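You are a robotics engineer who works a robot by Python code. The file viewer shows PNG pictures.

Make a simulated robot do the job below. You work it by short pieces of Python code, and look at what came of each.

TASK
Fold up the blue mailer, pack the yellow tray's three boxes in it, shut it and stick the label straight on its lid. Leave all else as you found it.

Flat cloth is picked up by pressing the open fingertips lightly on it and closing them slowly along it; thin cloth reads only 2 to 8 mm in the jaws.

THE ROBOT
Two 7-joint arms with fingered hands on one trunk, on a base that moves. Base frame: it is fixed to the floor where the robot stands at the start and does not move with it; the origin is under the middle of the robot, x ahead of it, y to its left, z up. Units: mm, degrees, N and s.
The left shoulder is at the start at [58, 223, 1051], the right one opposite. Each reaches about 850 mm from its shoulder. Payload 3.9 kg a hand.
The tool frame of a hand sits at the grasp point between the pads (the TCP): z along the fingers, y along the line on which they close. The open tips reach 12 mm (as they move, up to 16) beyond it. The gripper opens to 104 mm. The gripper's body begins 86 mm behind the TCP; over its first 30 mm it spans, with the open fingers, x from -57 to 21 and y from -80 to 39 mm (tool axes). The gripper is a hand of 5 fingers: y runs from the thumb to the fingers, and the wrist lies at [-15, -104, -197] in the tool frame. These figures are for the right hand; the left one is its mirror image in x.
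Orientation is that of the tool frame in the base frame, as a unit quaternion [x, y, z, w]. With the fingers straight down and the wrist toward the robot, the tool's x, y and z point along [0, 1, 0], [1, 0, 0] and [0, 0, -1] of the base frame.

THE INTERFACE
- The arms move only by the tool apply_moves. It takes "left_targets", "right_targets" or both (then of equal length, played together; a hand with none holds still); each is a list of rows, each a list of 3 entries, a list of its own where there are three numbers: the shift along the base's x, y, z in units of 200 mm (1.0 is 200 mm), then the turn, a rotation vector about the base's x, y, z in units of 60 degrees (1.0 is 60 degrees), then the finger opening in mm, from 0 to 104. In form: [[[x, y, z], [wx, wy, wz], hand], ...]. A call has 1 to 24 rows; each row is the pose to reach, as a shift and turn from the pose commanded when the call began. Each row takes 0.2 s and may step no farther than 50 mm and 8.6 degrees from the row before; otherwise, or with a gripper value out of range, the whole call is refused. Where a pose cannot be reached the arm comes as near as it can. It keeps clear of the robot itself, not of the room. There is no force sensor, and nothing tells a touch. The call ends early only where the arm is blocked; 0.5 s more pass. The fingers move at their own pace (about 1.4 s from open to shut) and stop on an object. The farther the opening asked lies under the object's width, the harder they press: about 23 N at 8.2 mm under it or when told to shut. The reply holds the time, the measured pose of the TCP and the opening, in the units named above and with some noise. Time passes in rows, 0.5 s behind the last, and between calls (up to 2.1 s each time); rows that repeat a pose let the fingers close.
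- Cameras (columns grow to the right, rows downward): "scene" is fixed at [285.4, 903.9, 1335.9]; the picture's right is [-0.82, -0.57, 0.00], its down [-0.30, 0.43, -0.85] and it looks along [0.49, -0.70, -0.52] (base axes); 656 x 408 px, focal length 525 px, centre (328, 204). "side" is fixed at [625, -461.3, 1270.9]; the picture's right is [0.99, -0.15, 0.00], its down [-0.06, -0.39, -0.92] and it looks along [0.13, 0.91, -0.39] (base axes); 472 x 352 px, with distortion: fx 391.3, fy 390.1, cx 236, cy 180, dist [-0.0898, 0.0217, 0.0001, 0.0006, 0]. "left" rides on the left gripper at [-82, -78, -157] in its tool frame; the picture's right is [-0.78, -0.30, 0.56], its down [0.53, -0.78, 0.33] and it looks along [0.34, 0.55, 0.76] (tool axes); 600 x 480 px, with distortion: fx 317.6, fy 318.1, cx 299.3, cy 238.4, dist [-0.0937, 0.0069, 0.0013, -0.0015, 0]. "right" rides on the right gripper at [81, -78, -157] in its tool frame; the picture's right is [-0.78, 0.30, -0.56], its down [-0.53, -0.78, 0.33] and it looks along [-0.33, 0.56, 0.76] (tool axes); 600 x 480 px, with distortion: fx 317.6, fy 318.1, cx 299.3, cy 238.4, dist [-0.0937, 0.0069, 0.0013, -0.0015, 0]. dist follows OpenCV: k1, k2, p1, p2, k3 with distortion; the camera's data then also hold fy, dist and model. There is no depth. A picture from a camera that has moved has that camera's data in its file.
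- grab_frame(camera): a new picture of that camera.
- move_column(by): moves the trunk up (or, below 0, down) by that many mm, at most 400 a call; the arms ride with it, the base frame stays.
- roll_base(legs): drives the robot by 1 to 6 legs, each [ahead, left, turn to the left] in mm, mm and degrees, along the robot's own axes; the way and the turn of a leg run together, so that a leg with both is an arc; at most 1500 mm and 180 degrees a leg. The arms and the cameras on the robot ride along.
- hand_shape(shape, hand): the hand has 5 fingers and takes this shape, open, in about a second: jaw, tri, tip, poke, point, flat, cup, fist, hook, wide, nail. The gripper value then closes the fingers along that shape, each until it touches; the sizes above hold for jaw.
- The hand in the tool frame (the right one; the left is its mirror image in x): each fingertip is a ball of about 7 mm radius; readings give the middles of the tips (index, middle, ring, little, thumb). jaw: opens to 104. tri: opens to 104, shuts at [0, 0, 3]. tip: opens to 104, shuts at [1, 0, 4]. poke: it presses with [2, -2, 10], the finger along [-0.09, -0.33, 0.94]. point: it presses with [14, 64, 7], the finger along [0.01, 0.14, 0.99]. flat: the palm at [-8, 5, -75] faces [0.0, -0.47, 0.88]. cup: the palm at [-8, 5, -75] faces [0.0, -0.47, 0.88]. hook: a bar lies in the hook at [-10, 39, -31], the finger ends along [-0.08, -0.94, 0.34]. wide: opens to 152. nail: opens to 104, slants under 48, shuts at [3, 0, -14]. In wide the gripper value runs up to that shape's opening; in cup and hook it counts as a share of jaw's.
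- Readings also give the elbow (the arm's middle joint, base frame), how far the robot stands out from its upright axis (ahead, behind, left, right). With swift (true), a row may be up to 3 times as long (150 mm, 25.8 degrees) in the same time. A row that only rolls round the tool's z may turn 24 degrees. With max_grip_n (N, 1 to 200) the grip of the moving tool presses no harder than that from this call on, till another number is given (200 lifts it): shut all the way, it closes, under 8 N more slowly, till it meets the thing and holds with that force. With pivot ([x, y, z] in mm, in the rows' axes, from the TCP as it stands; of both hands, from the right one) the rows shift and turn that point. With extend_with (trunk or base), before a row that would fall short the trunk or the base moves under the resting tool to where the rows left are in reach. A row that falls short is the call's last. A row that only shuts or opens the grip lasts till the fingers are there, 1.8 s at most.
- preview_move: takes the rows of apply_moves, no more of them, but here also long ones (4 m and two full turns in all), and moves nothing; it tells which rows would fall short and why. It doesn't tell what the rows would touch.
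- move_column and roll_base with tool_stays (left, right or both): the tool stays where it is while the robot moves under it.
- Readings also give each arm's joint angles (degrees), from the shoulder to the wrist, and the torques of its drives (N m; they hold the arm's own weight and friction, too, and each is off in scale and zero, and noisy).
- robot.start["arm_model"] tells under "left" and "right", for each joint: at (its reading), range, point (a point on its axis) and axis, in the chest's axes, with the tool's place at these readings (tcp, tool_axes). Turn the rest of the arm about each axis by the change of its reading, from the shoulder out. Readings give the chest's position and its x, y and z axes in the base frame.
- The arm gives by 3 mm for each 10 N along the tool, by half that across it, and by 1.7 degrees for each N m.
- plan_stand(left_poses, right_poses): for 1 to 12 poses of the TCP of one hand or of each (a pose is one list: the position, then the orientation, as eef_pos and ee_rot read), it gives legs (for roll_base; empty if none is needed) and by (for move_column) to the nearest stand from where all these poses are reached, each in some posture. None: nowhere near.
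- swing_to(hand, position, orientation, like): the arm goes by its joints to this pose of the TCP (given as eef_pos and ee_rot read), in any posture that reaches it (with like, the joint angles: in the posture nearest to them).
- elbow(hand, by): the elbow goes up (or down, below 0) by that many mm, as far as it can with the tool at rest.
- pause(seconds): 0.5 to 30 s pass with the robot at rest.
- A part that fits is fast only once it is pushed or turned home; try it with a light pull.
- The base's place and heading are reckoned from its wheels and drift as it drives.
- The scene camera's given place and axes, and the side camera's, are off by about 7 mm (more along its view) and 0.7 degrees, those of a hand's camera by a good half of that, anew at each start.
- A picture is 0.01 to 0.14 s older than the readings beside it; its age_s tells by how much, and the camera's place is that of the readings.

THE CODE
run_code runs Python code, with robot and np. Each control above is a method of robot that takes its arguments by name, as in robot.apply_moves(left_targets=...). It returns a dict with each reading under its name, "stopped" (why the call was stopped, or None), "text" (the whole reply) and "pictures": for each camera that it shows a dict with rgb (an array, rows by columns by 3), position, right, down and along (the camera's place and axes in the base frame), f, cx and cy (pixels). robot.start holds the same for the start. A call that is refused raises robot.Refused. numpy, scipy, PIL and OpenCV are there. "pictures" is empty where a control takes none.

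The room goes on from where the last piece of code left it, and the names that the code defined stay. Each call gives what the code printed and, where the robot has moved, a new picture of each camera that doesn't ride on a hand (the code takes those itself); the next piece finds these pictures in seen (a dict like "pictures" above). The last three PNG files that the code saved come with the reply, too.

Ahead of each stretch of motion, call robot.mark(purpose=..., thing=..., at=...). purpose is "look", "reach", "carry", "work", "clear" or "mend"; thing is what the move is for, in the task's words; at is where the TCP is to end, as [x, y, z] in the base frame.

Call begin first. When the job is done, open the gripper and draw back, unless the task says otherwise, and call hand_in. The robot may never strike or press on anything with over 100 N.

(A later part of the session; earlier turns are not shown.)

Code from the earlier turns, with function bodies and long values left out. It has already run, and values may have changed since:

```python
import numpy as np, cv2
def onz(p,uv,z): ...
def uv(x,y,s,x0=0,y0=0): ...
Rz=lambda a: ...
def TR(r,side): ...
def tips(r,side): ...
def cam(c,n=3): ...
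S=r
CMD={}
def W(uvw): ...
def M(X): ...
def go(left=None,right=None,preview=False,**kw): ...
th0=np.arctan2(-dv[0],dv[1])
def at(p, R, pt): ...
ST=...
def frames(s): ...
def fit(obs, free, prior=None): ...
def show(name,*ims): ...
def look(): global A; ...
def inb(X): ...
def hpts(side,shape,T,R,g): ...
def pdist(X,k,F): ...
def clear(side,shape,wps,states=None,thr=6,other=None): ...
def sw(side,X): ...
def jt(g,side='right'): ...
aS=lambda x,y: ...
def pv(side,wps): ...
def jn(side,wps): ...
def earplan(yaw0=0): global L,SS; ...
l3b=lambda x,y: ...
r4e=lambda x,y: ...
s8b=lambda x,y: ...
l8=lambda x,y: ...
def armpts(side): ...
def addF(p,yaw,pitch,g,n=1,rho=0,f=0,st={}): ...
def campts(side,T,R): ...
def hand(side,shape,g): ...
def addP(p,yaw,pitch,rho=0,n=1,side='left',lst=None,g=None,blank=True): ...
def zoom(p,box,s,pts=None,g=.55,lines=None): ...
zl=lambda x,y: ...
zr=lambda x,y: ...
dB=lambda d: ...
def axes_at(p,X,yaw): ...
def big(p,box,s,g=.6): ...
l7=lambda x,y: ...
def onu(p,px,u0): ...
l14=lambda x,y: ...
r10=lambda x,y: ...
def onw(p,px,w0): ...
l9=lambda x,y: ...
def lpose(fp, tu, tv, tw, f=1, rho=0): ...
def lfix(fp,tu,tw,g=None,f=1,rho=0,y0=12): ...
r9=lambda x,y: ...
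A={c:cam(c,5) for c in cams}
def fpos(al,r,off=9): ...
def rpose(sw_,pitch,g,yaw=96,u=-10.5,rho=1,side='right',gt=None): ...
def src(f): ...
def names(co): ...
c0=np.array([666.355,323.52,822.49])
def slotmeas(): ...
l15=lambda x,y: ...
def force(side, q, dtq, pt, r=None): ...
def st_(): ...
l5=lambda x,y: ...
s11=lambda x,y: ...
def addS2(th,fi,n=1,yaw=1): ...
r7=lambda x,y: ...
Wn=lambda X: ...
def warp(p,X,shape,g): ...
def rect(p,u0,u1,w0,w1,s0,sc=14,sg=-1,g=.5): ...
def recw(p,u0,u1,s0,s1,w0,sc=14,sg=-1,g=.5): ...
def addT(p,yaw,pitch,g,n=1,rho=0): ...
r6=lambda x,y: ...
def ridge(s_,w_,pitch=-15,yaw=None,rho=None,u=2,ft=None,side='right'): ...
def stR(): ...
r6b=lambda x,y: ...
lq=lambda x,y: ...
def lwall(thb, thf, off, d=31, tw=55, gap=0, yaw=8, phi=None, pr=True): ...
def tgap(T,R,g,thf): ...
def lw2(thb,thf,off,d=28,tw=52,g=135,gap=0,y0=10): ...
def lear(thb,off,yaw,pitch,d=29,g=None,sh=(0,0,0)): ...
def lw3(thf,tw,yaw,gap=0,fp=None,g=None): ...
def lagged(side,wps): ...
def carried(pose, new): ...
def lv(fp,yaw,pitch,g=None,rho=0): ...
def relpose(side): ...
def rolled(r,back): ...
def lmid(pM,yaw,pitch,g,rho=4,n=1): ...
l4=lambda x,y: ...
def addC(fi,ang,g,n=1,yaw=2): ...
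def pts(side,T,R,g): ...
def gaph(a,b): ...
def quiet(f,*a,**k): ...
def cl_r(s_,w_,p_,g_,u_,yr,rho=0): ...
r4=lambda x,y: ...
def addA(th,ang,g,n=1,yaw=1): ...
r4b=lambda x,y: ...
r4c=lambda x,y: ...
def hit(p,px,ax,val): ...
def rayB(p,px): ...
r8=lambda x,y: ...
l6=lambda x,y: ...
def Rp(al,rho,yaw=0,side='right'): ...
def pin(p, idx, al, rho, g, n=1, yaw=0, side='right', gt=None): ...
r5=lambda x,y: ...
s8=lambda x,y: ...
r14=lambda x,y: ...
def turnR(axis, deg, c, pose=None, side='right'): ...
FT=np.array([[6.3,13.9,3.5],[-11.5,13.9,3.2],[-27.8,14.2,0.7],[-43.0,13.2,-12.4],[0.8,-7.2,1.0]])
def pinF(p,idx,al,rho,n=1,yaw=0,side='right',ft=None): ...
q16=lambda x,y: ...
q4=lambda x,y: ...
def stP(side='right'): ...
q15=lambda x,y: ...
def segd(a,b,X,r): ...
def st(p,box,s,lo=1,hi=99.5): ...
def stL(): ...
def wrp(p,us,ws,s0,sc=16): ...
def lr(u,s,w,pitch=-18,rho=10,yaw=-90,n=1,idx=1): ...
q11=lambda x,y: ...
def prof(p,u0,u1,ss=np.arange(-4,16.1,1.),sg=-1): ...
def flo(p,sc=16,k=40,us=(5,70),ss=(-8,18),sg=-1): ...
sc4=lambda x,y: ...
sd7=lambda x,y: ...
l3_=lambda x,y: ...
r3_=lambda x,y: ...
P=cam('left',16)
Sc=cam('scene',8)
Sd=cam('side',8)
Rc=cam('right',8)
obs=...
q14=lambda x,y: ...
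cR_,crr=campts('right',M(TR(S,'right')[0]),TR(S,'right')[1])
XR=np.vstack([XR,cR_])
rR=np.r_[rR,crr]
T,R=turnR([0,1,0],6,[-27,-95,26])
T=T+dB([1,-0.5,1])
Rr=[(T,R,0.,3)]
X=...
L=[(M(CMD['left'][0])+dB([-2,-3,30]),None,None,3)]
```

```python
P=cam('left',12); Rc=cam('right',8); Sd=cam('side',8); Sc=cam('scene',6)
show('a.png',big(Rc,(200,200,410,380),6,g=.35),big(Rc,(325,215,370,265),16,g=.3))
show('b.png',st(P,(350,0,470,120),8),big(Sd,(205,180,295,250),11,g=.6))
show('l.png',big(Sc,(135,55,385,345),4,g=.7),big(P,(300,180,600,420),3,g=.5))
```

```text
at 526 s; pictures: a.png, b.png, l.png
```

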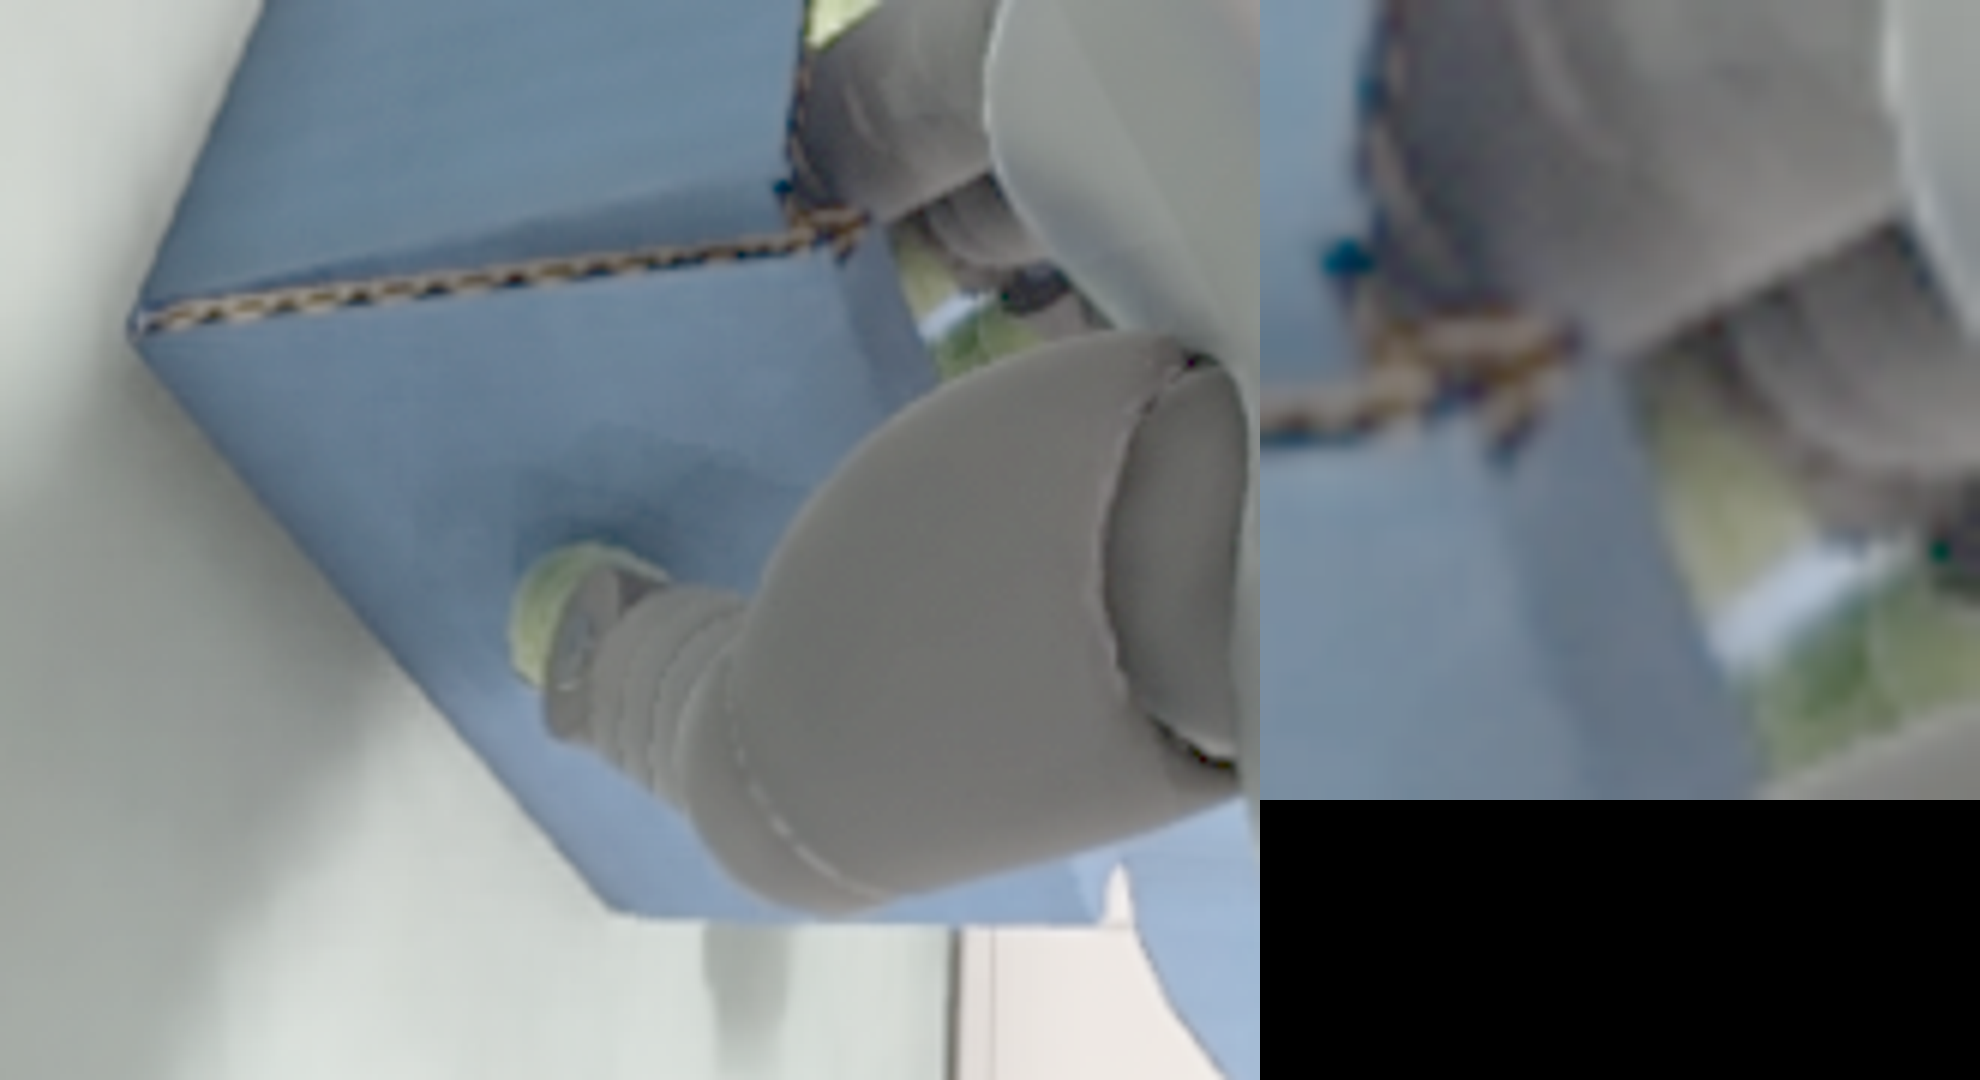

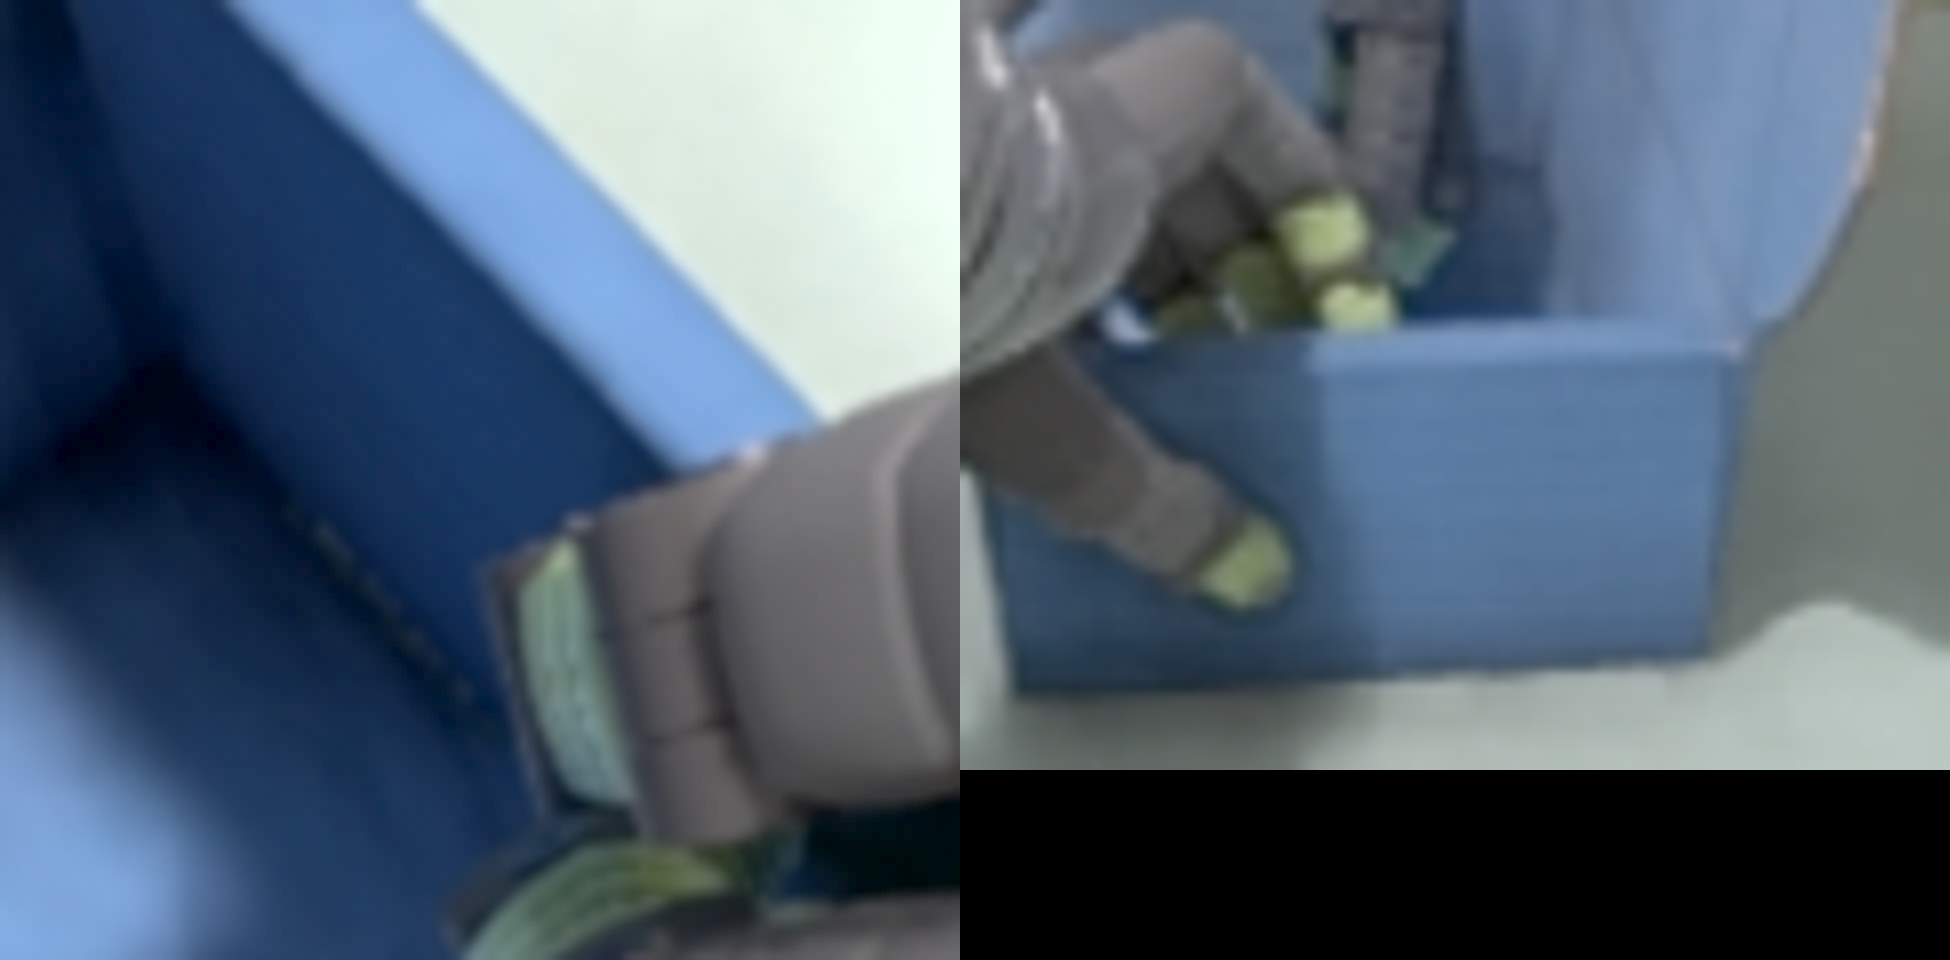

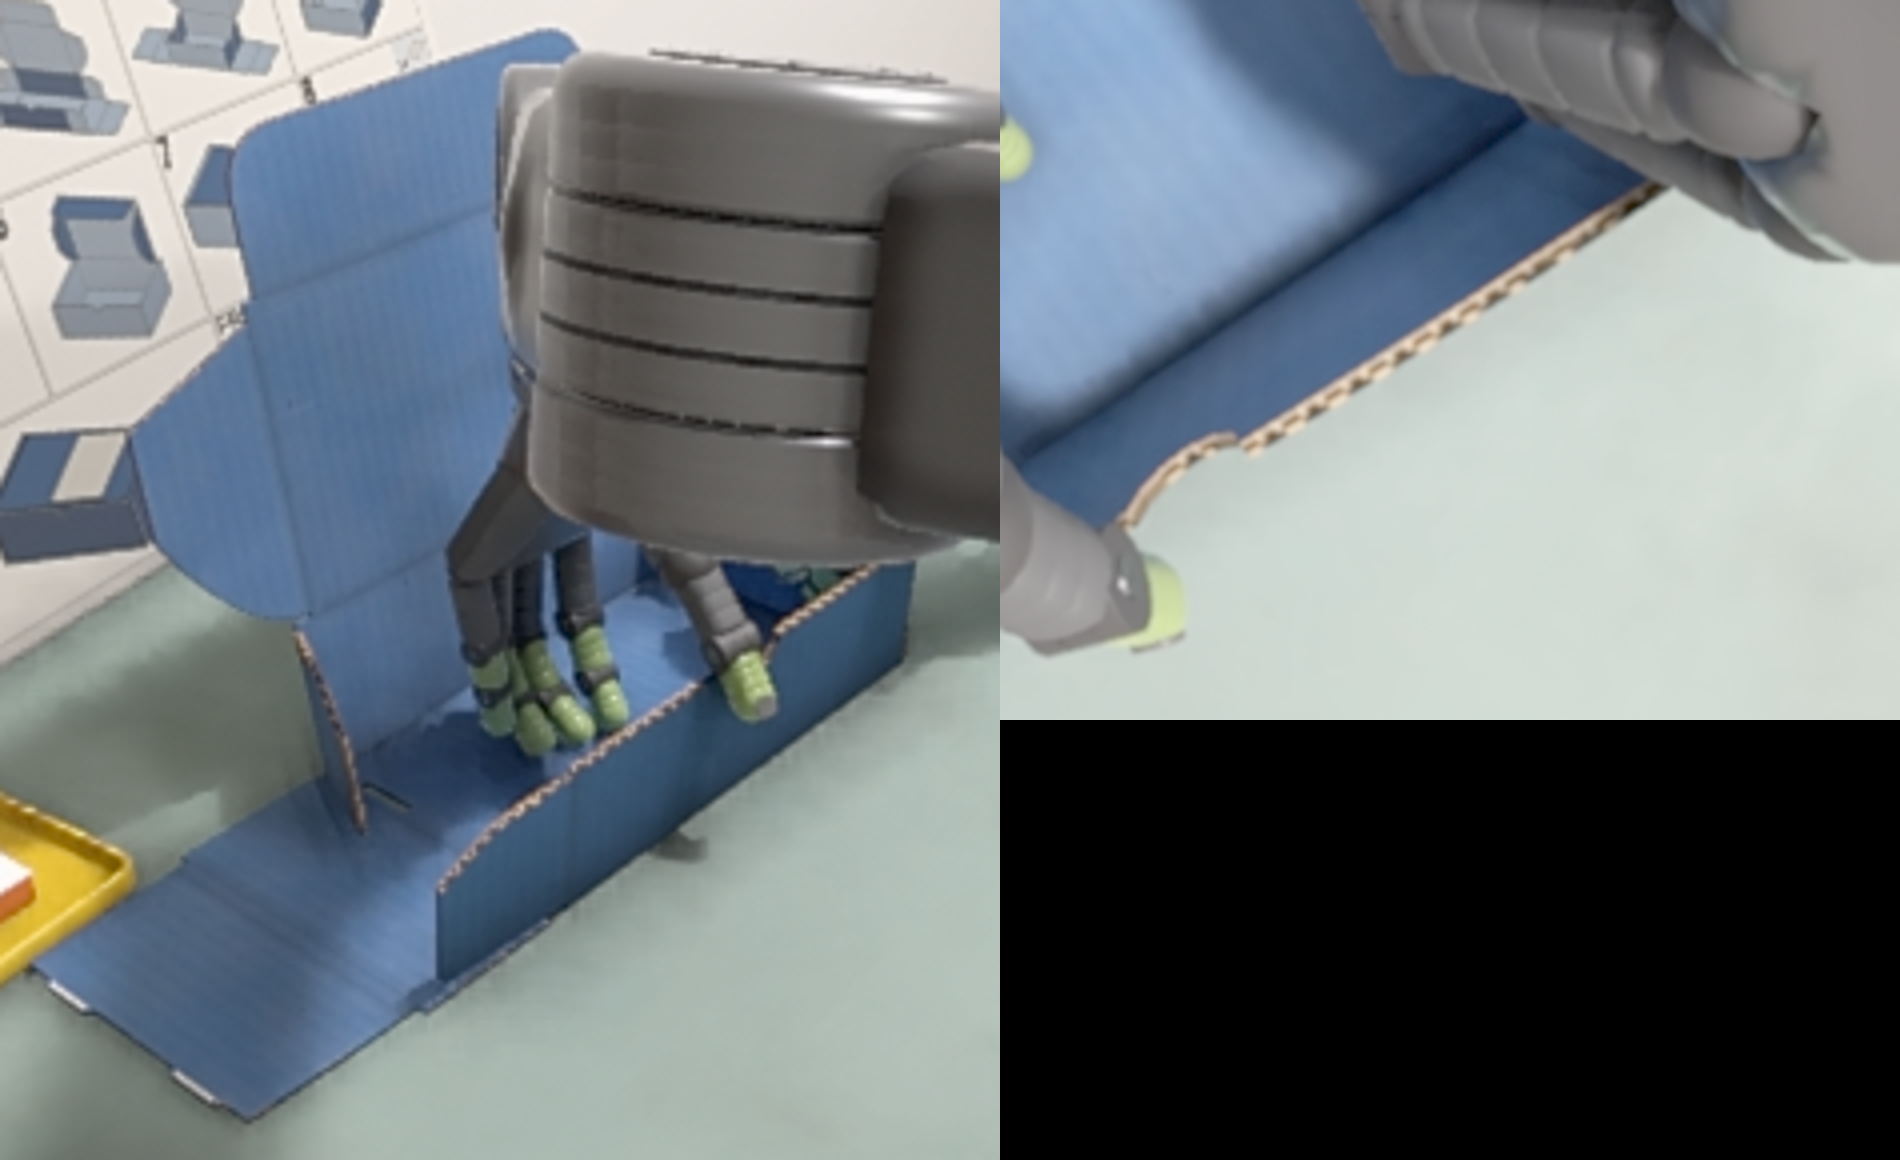

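```python
r6_=lambda x,y:np.array(uv(x,y,6,200,200)); l3c=lambda x,y:np.array(uv(x-1000,y,3,300,180)); sd11=lambda x,y:np.array(uv(x-960,y,11,205,180))
obs=[(Sc,sc4(33,967),'inL',(60,248)),(Sc,sc4(250,1121),'inL',(-60,248)),(Sc,sc4(131,433),'dustL',(236,155.3)),(Sc,sc4(440,886),'earLF',(-116.5,166.7)),(Sc,sc4(438,982),'earLF',(-72,166.7)),(Sc,sc4(778,632),'front',(-134,-11,-1)),
(Sc,sc4(363,832),'earLB',(71,166.7)),(Sc,sc4(348,752),'earLB',(116.5,166.7)),(Sc,sc4(905,657),'outR',(-68,-107,-2)),
(Sd,sd11(1012,692),'outR',(-68,-107,-2)),(Sd,sd11(1705,655),'outR',(68,-107,-2)),
(P,l3c(1243,449),'front',(-134,-11,-1)),(P,l3c(1650,193),'front',(-134,-74,-1)),(P,l3c(1030,450),'base',(-67,9)),(P,l3c(1500,130),'base',(-67,-77)),
(Rc,r6_(130,327),'outR',(-68,-107,-2)),(Rc,r6_(608,910),'outR',(68,-107,-2)),(Rc,r6_(790,180),'front',(-134,-104.5,-2))]
fit([o for o in obs if o[2]!='base' and o[3]!=(-134,-74,-1)],['u','v','yaw','front','back','earLF','earLB'])
for p in ((1030,450),(1270,288),(1500,130)): print(hit(P,l3c(*p),2,0).round(1))
for p in ((1243,449),(1450,322),(1650,193)): print(hit(P,l3c(*p),2,65).round(1))
print(inb(M(P['position'])))
```

```text
{'u': 86.6, 'v': 5.9, 'yaw': -8.8, 'front': 88.1, 'back': 85.4, 'earLF': 4.4, 'earLB': 63.5} res [[0.1, -0.3], [0.2, -0.1], [-0.3, 1.5], [-2.2, 0.7], [0.4, 0.9], [-1.2, -0.2], [0.6, 3.4], [-0.5, -1.7], [0.8, 0.9], [-1.1, -0.1], [0.1, 0.2], [-0.3, 1.0], [-0.5, 0.7], [2.4, 1.9], [-0.5, 0.4]]
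[-60.5  52.5   0. ]
[-60.2 -18.4   0. ]
[-60.3 -76.3   0. ]
[-71.1 -11.1  65. ]
[-71.4 -48.3  65. ]
[-71.6 -80.8  65. ]
[[-35.19 -55.81 213.45]]
at 526 s; pictures: none, as the robot has not moved
```

```python
T0_,R0_=M(CMD['left'][0]),CMD['left'][1]; pf=at([0,0,0],R0_,jt(88,'left')[1]); pf=T0_-pf
R=R0_; T=at(pf+dB([-0.5,0,0]),R,jt(78,'left')[1])
L=lagged('left',[(T,R,78.,3)])
robot.mark(purpose='work',thing='blue mailer front wall: stand it upright',at=[float(x) for x in W(T)])
go(left=L); look(); stP(); print(inb(M(tips(S,'left'))).round(1).tolist())
P=A['left']
for p in ((1243,449),): pass
show('l.png',big(A['right'],(200,200,410,380),5,g=.35),big(P,(300,180,600,420),3,g=.5))
```

```text
left tcp [49.48 29.98 31.51] err [-2.17 -0.22  7.05] 0.5deg g 71.2 q [  91.    9. -107.   61.   93.  -69.   40.] tq [13.99, 0.4, 1.93, -2.32, -1.34, 1.82, -0.09]
   tips [[75.4, 17.0, 8.2], [83.7, 33.8, 9.0], [92.5, 49.6, 9.0], [104.6, 61.8, 20.7], [15.3, 37.9, 49.5]]
right tcp [ 45.2  -98.73  31.51] err [-0.87  0.38  0.72] 0.5deg g 9.4 q [ 46.  42. -56. 101.  64. -41. -47.] tq [12.42, 3.9, 4.98, 6.25, 0.35, 0.73, 0.21]
   tips [[42.9, -86.5, 27.0], [57.4, -88.3, 34.9], [69.7, -89.6, 46.7], [75.3, -92.1, 65.6], [47.4, -106.6, 30.6]]
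  >> left joints allow a turn about the tool's z of: [60.0, -60.0]
[[-29.1, 9.0, 28.0], [-14.5, 9.4, 35.9], [-2.2, 10.1, 47.7], [3.7, 8.4, 66.6], [-21.6, -10.2, 31.6]] [[6.5, 11.0, 3.3], [-10.0, 12.2, 4.4], [-26.6, 14.3, 1.0], [-41.6, 15.4, -12.0], [-2.8, -7.6, 1.5]]
F (array([ 3.6, -0.4, -0.2]), array([ 0. , -0. , -0.3,  0.5, -0.4, -0. , -0.1]))
[[-12.8, 9.2, 8.2], [-7.2, 27.1, 9.0], [-0.9, 44.1, 9.0], [9.2, 57.9, 20.7], [-75.4, 20.8, 49.5]]
at 527 s; pictures: scene, side, a.png, b.png, l.png
```

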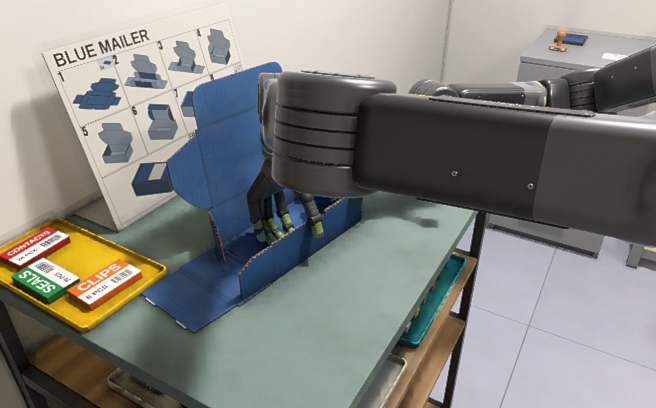

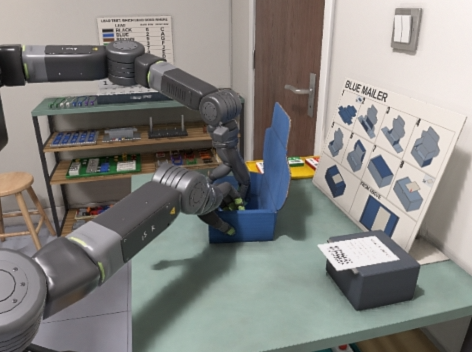

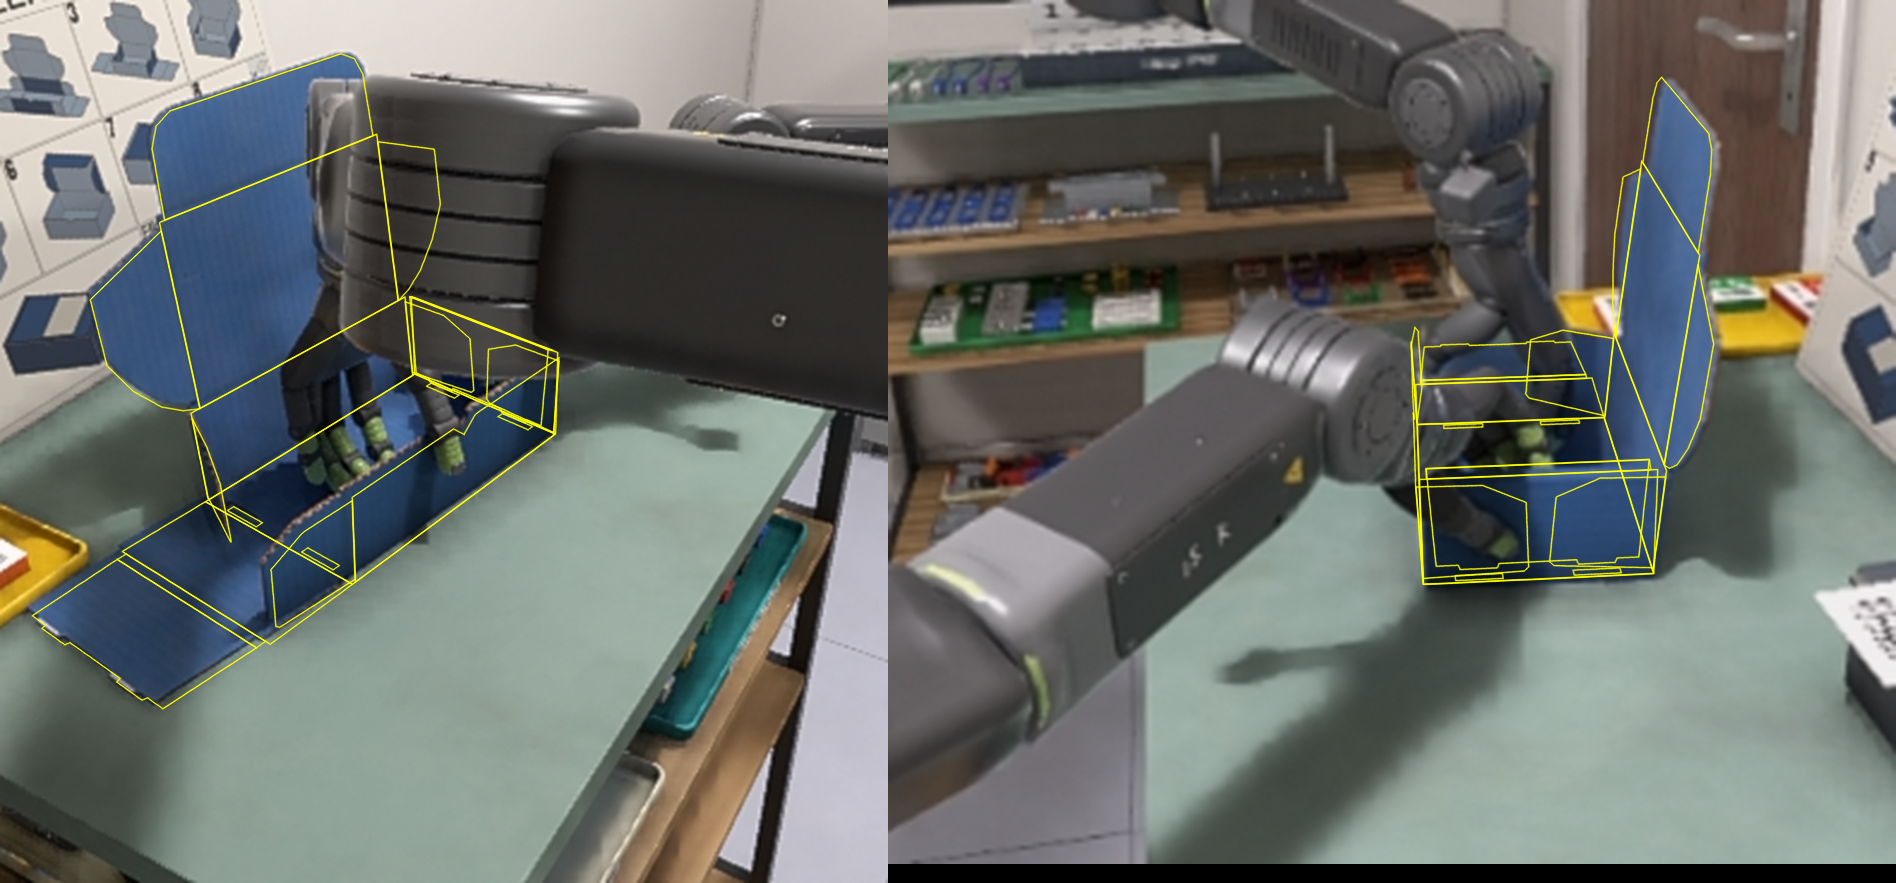

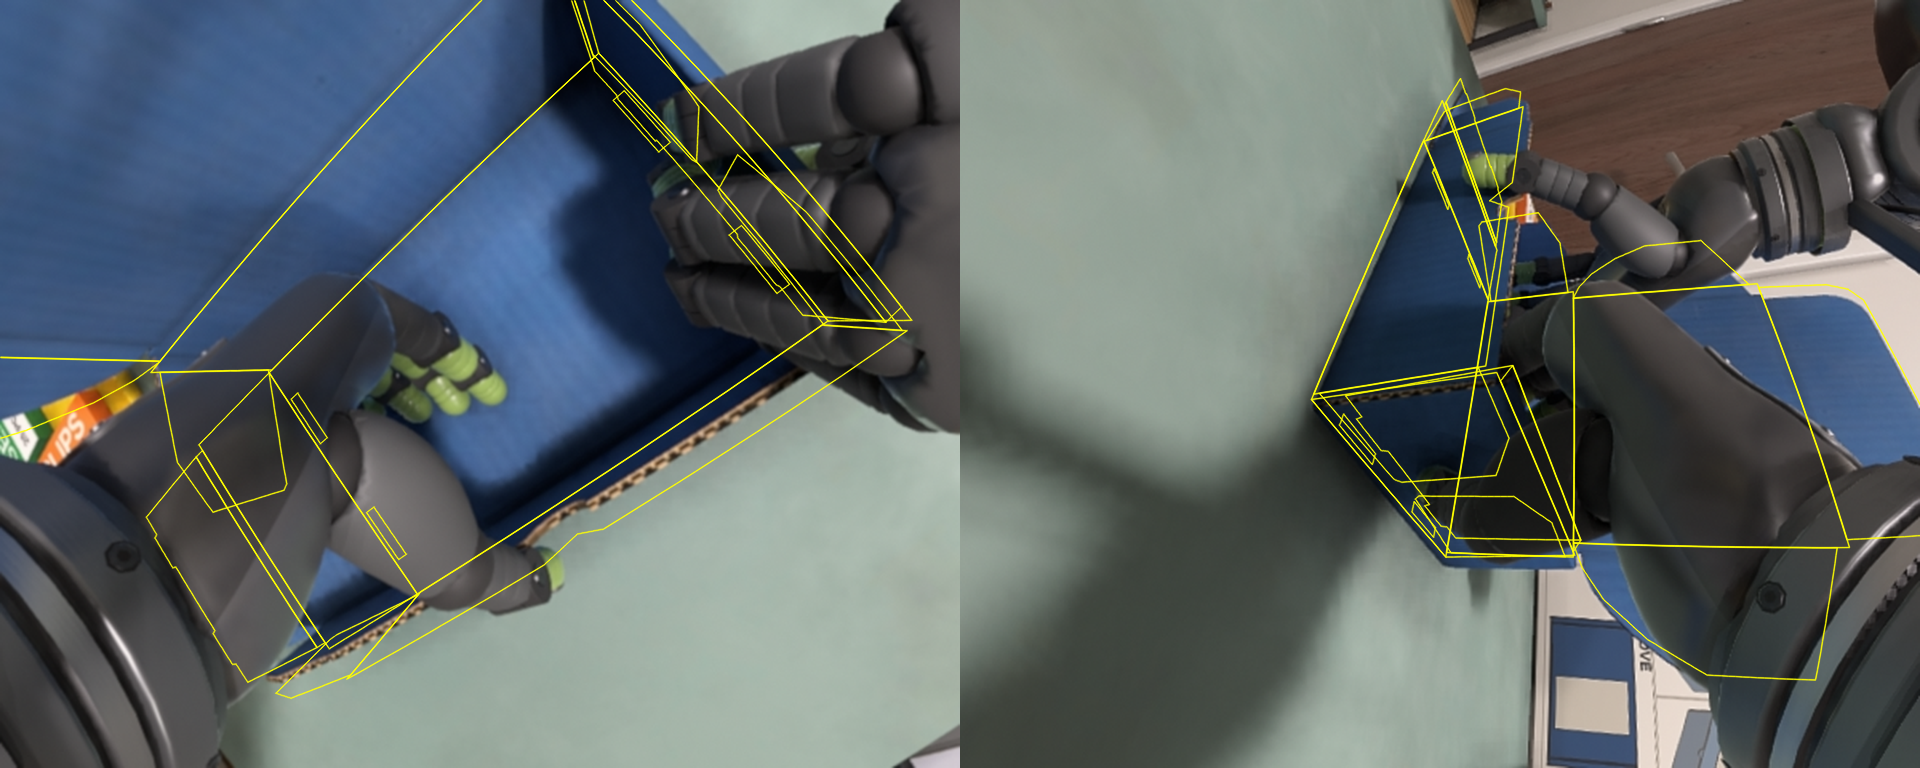

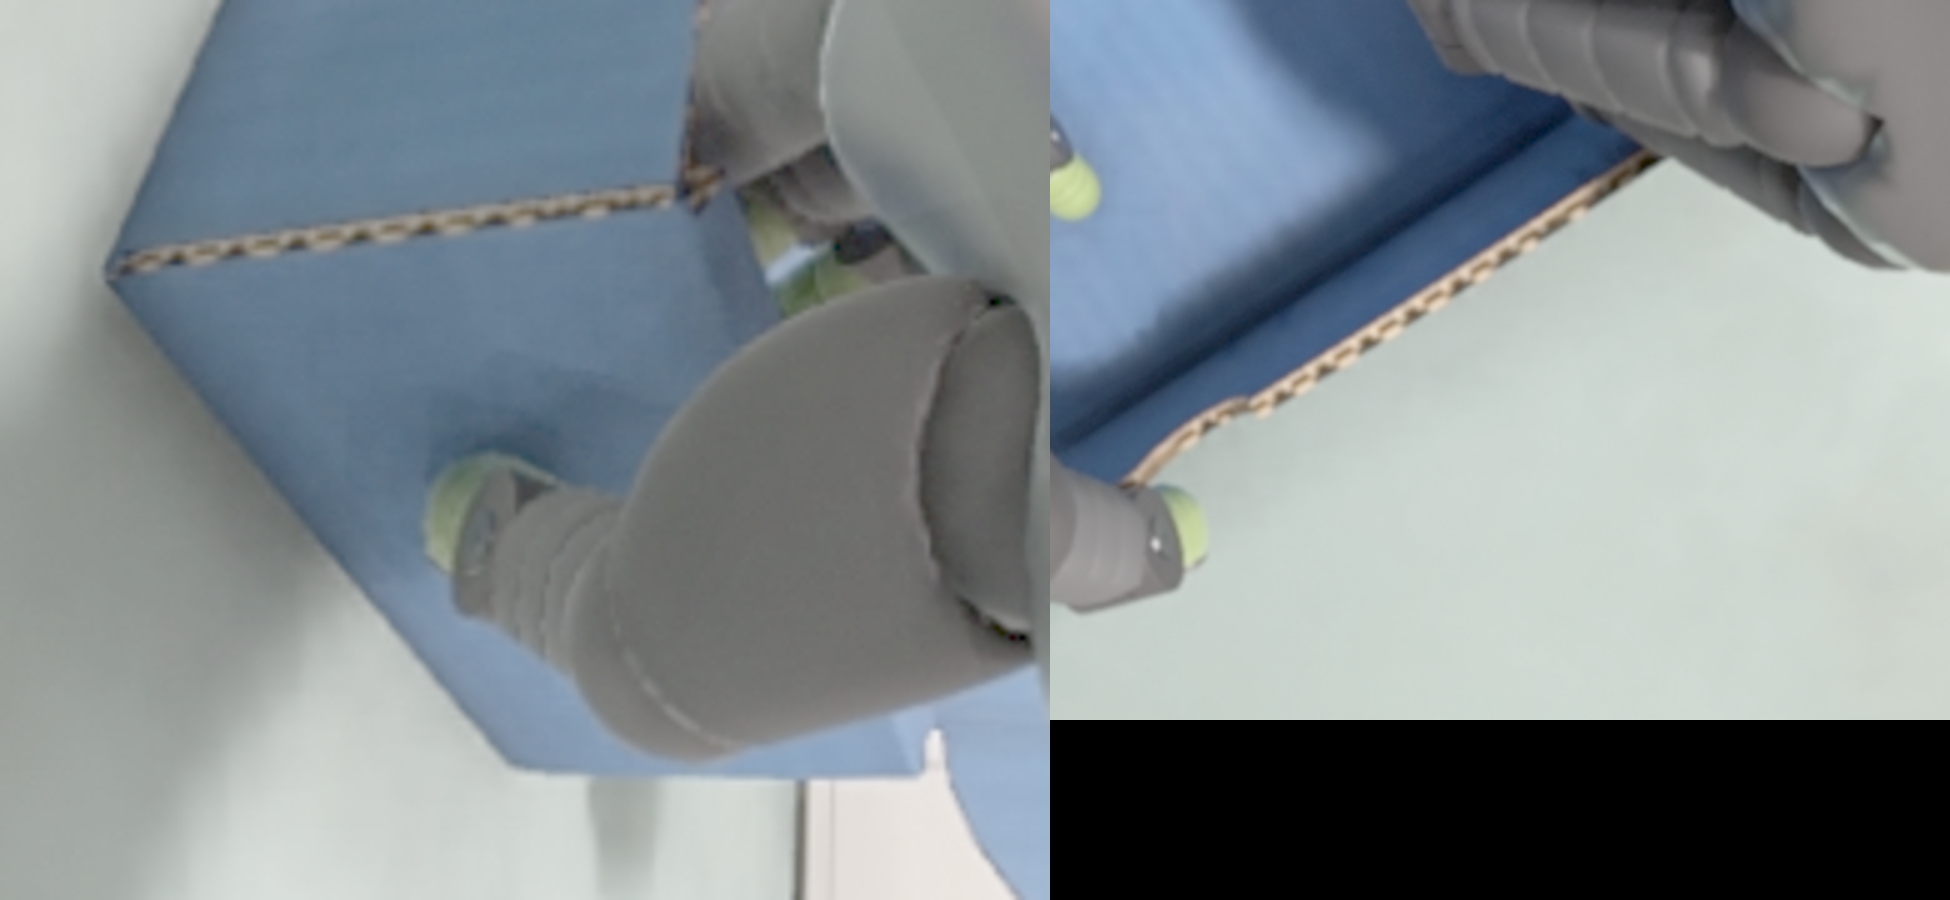

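```python
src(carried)
p0=robot.start['pictures']['scene']; Sc=cam('scene',6)
show('a.png',big(p0,(0,205,190,345),5,g=.9),big(Sc,(0,205,190,345),5,g=.9))
show('b.png',big(Sc,(135,55,385,345),4,g=.7),big(A['side'],(190,90,310,255),7,g=.6))
```

```text
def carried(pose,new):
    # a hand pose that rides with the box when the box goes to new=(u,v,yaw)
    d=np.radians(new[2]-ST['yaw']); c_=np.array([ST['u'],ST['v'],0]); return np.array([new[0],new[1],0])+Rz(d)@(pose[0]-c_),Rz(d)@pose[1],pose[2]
at 527 s; pictures: a.png, b.png
```

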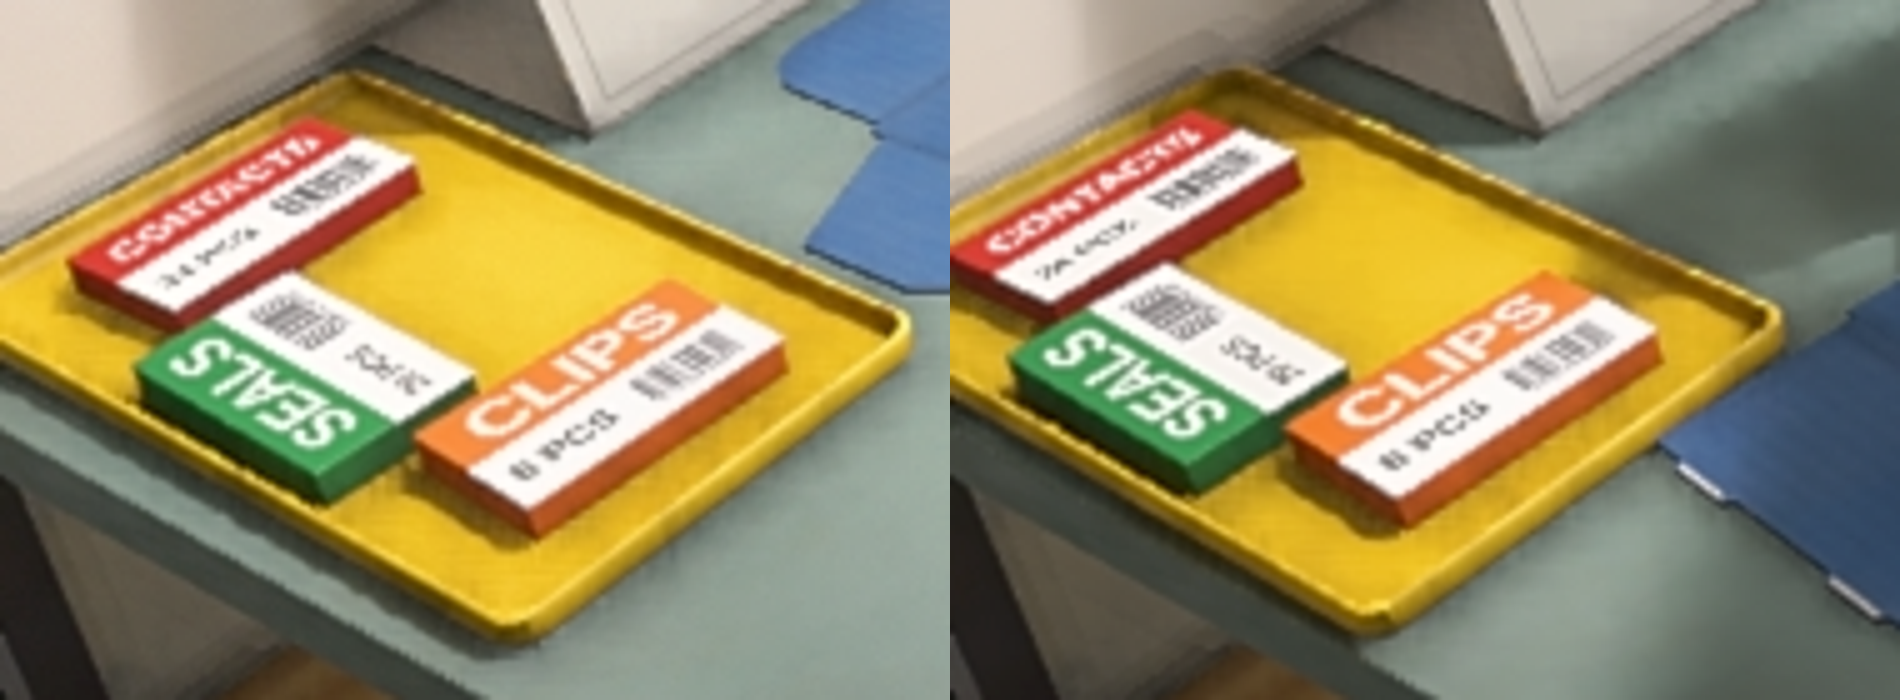

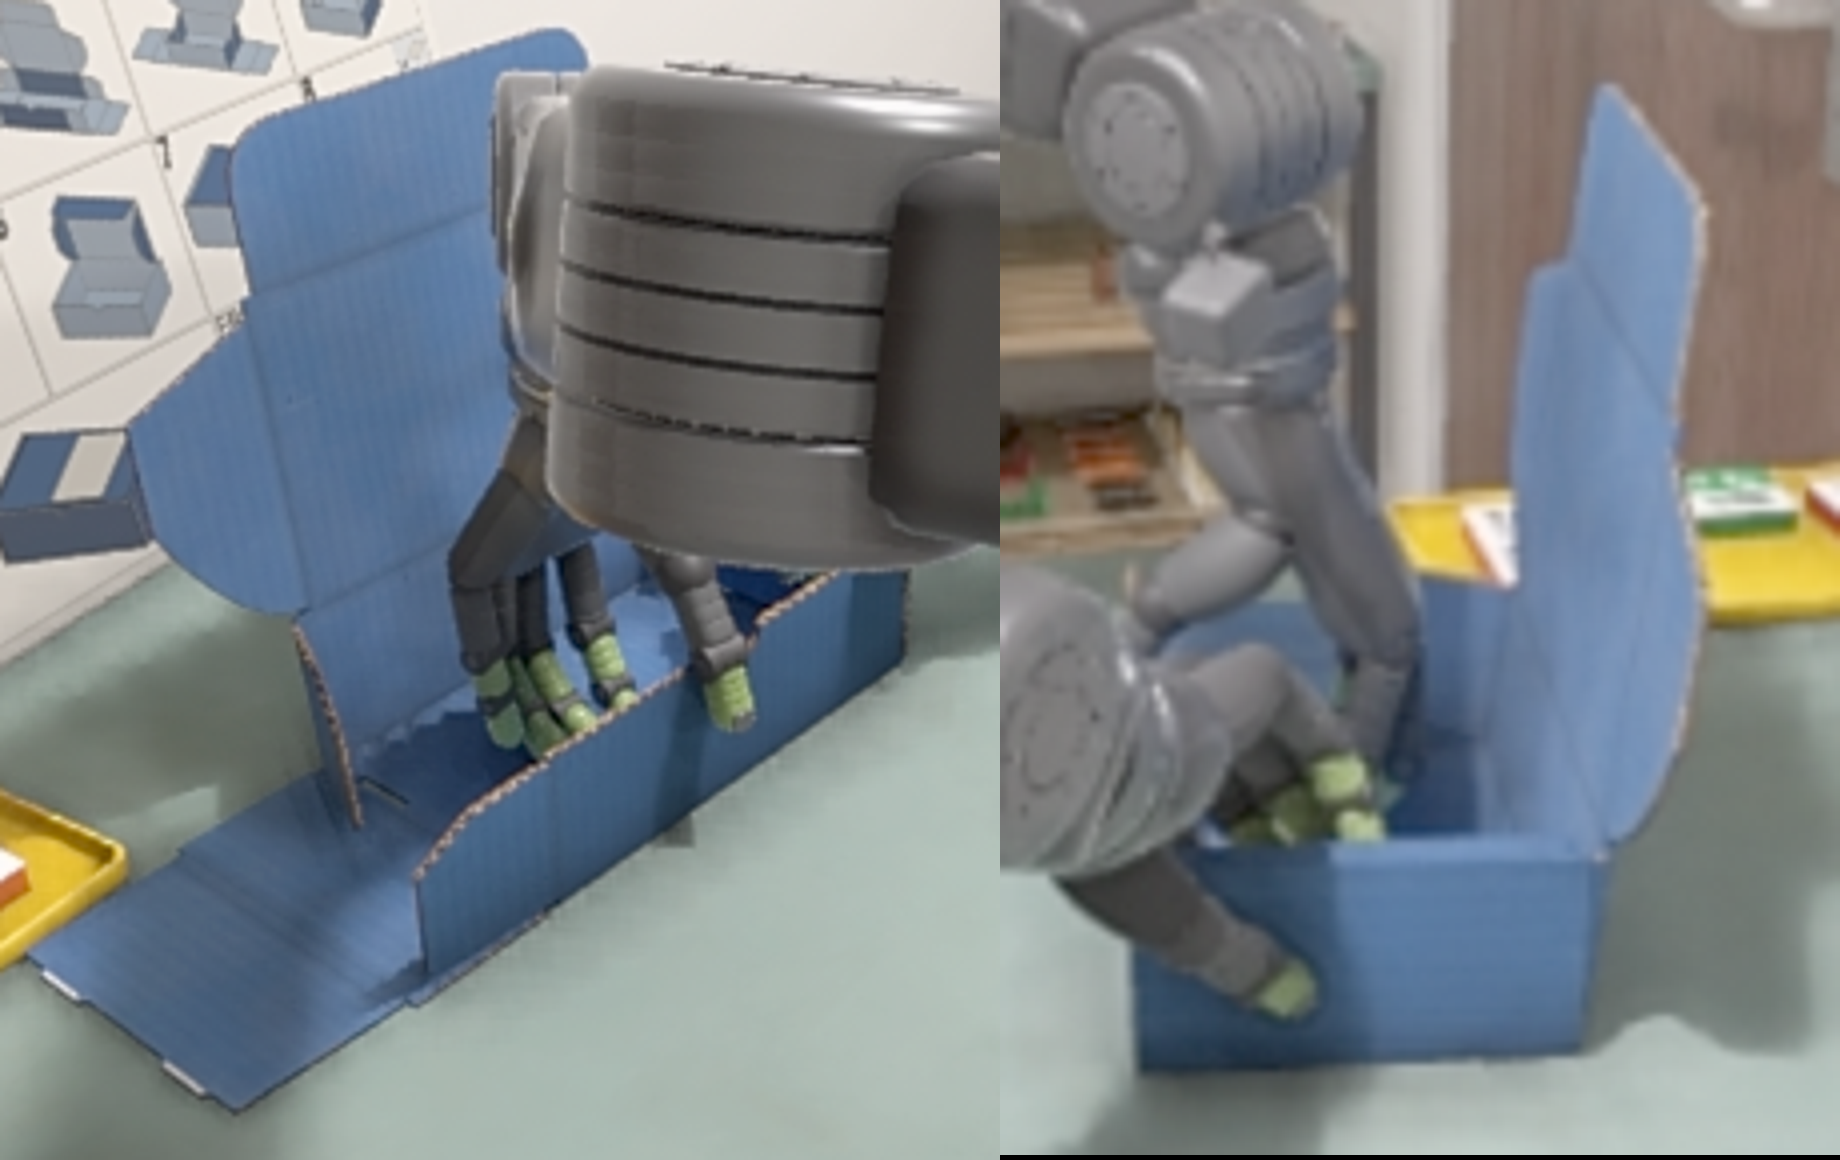

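```python
t5=lambda x,y:np.array(uv(x,y,5,0,205))
for a,b in (((900,318),(1772-950,310)),((515,628),(1380-950,618)),((345,72),(1240-950,68))):
    X0=M(onz(Sc,t5(*a),c0[2]+14)); X1=M(onz(Sc,t5(*b),c0[2]+14)); print(X0.round(),X1.round(),(X1-X0).round(1))
obs=[(Sc,sc4(28,958),'inL',(60,248)),(Sc,sc4(235,1110),'inL',(-60,248)),(Sc,sc4(130,428),'dustL',(236,155.3)),(Sc,sc4(418,876),'earLF',(-116.5,166.7)),(Sc,sc4(428,975),'earLF',(-72,166.7)),(Sc,sc4(757,624),'front',(-134,-11,-1)),
(Sc,sc4(358,826),'earLB',(71,166.7)),(Sc,sc4(343,745),'earLB',(116.5,166.7)),(Sc,sc4(903,657),'outR',(-68,-107,-2)),
(Sd,sd7(1140,1074),'outR',(-68,-107,-2)),(Sd,sd7(1578,1050),'outR',(68,-107,-2)),(A['side'],sd7(1605,83),'tuck',(326,73)),
(A['left'],np.array(uv(1250-1050,406,3,300,180)),'front',(-134,-11,-1)),
(A['right'],np.array(uv(106,272,5,200,200)),'outR',(-68,-107,-2)),(A['right'],np.array(uv(510,765,5,200,200)),'outR',(68,-107,-2))]
fit(obs,['u','v','yaw','roll','w','front','back','earLF','earLB']); yB=ST['yaw']
new=(40,2,2)
pl=(M(CMD['left'][0])+[0,0,2],CMD['left'][1],78.); pr=(M(CMD['right'][0]),CMD['right'][1],0.)
L=[carried(pl,new)+(8,)]; Rr=[carried(pr,new)+(8,)]
go(left=L,right=Rr,preview=True)
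```

```text
[170. 179.  14.] [193. 188.  14.] [23.   8.8  0. ]
[167. 323.  14.] [189. 332.  14.] [22.   8.5  0. ]
[429. 174.  14.] [448. 182.  14.] [18.5  7.7  0. ]
{'u': 90.0, 'v': 4.6, 'yaw': -9.5, 'roll': 0.3, 'w': 0.1, 'front': 93.2, 'back': 85.8, 'earLF': 3.6, 'earLB': 64.0} res [[-0.6, -1.3], [0.7, -0.4], [-0.4, 0.6], [-1.1, 0.2], [0.4, 0.8], [-0.4, -0.4], [0.5, 2.9], [-0.4, -1.9], [0.2, 0.7], [-0.3, -0.6], [1.4, 0.2], [-0.2, -0.5], [0.1, 0.3], [-1.2, 0.4], [1.4, 0.0]]
8 rows: every row is in reach
left fingertips at the last pose, as now bent (base frame): [[689.0, 338.0, 826.0], [694.0, 355.0, 825.0], [697.0, 373.0, 827.0], [705.0, 388.0, 838.0], [626.0, 340.0, 866.0]]
right fingertips at the last pose, as now bent (base frame): [[688.0, 228.0, 849.0], [703.0, 230.0, 857.0], [714.0, 232.0, 868.0], [720.0, 232.0, 888.0], [697.0, 211.0, 853.0]]
at 527 s; pictures: scene, side
```

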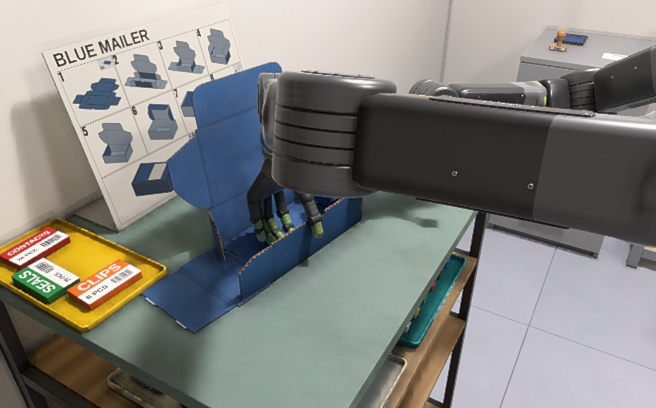

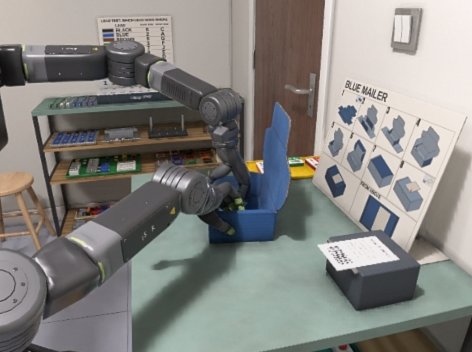

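```python
robot.mark(purpose='carry',thing='blue mailer (clear of the tray)',at=[float(x) for x in W(Rr[0][0])])
go(left=L,right=Rr); ST.update(u=new[0],v=new[1],yaw=new[2],roll=0,w=0); yB=ST['yaw']; look(); stP()
show('l.png',big(A['scene'],(135,55,435,375),3,g=.7),big(A['side'],(160,90,310,265),6,g=.6))
```

```text
left tcp [ 3.63 18.44 34.41] err [ 6.32 -1.05  7.95] 2.3deg g 81.5 q [  95.   14. -110.   79.   88.  -67.   66.] tq [8.97, -2.68, 0.76, 1.63, 1.39, -0.55, -0.38]
   tips [[45.3, 11.2, 8.6], [43.1, 29.8, 8.5], [45.5, 45.5, 12.0], [49.0, 60.0, 25.1], [-39.1, 18.7, 53.9]]
right tcp [  18.53 -107.89   31.01] err [0.96 0.44 0.22] 0.7deg g 9.4 q [ 46.  46. -56. 102.  82. -42. -67.] tq [11.46, 4.54, 4.88, 6.08, 0.66, 0.62, 0.09]
   tips [[13.4, -93.3, 26.2], [28.5, -95.4, 34.5], [40.8, -97.4, 46.5], [48.0, -98.7, 65.4], [21.1, -113.5, 30.3]]
  >> left joints allow a turn about the tool's z of: [100.0, -80.0]
  >> right joints allow a turn about the tool's z of: [100.0, -220.0]
[[-29.9, 12.7, 27.2], [-14.9, 10.1, 35.5], [-2.7, 7.7, 47.5], [4.5, 6.0, 66.4], [-22.9, -7.8, 31.3]] [[7.2, 14.0, 3.8], [-10.0, 12.2, 4.4], [-26.8, 11.3, 0.3], [-42.9, 12.4, -12.0], [-2.0, -5.8, 1.0]]
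F (array([4.5, 0.3, 0.3]), array([-0.4,  0.2,  0. ,  0.3, -0.1,  0.2, -0.2]))
at 529 s; pictures: scene, side, a.png, b.png, l.png
```

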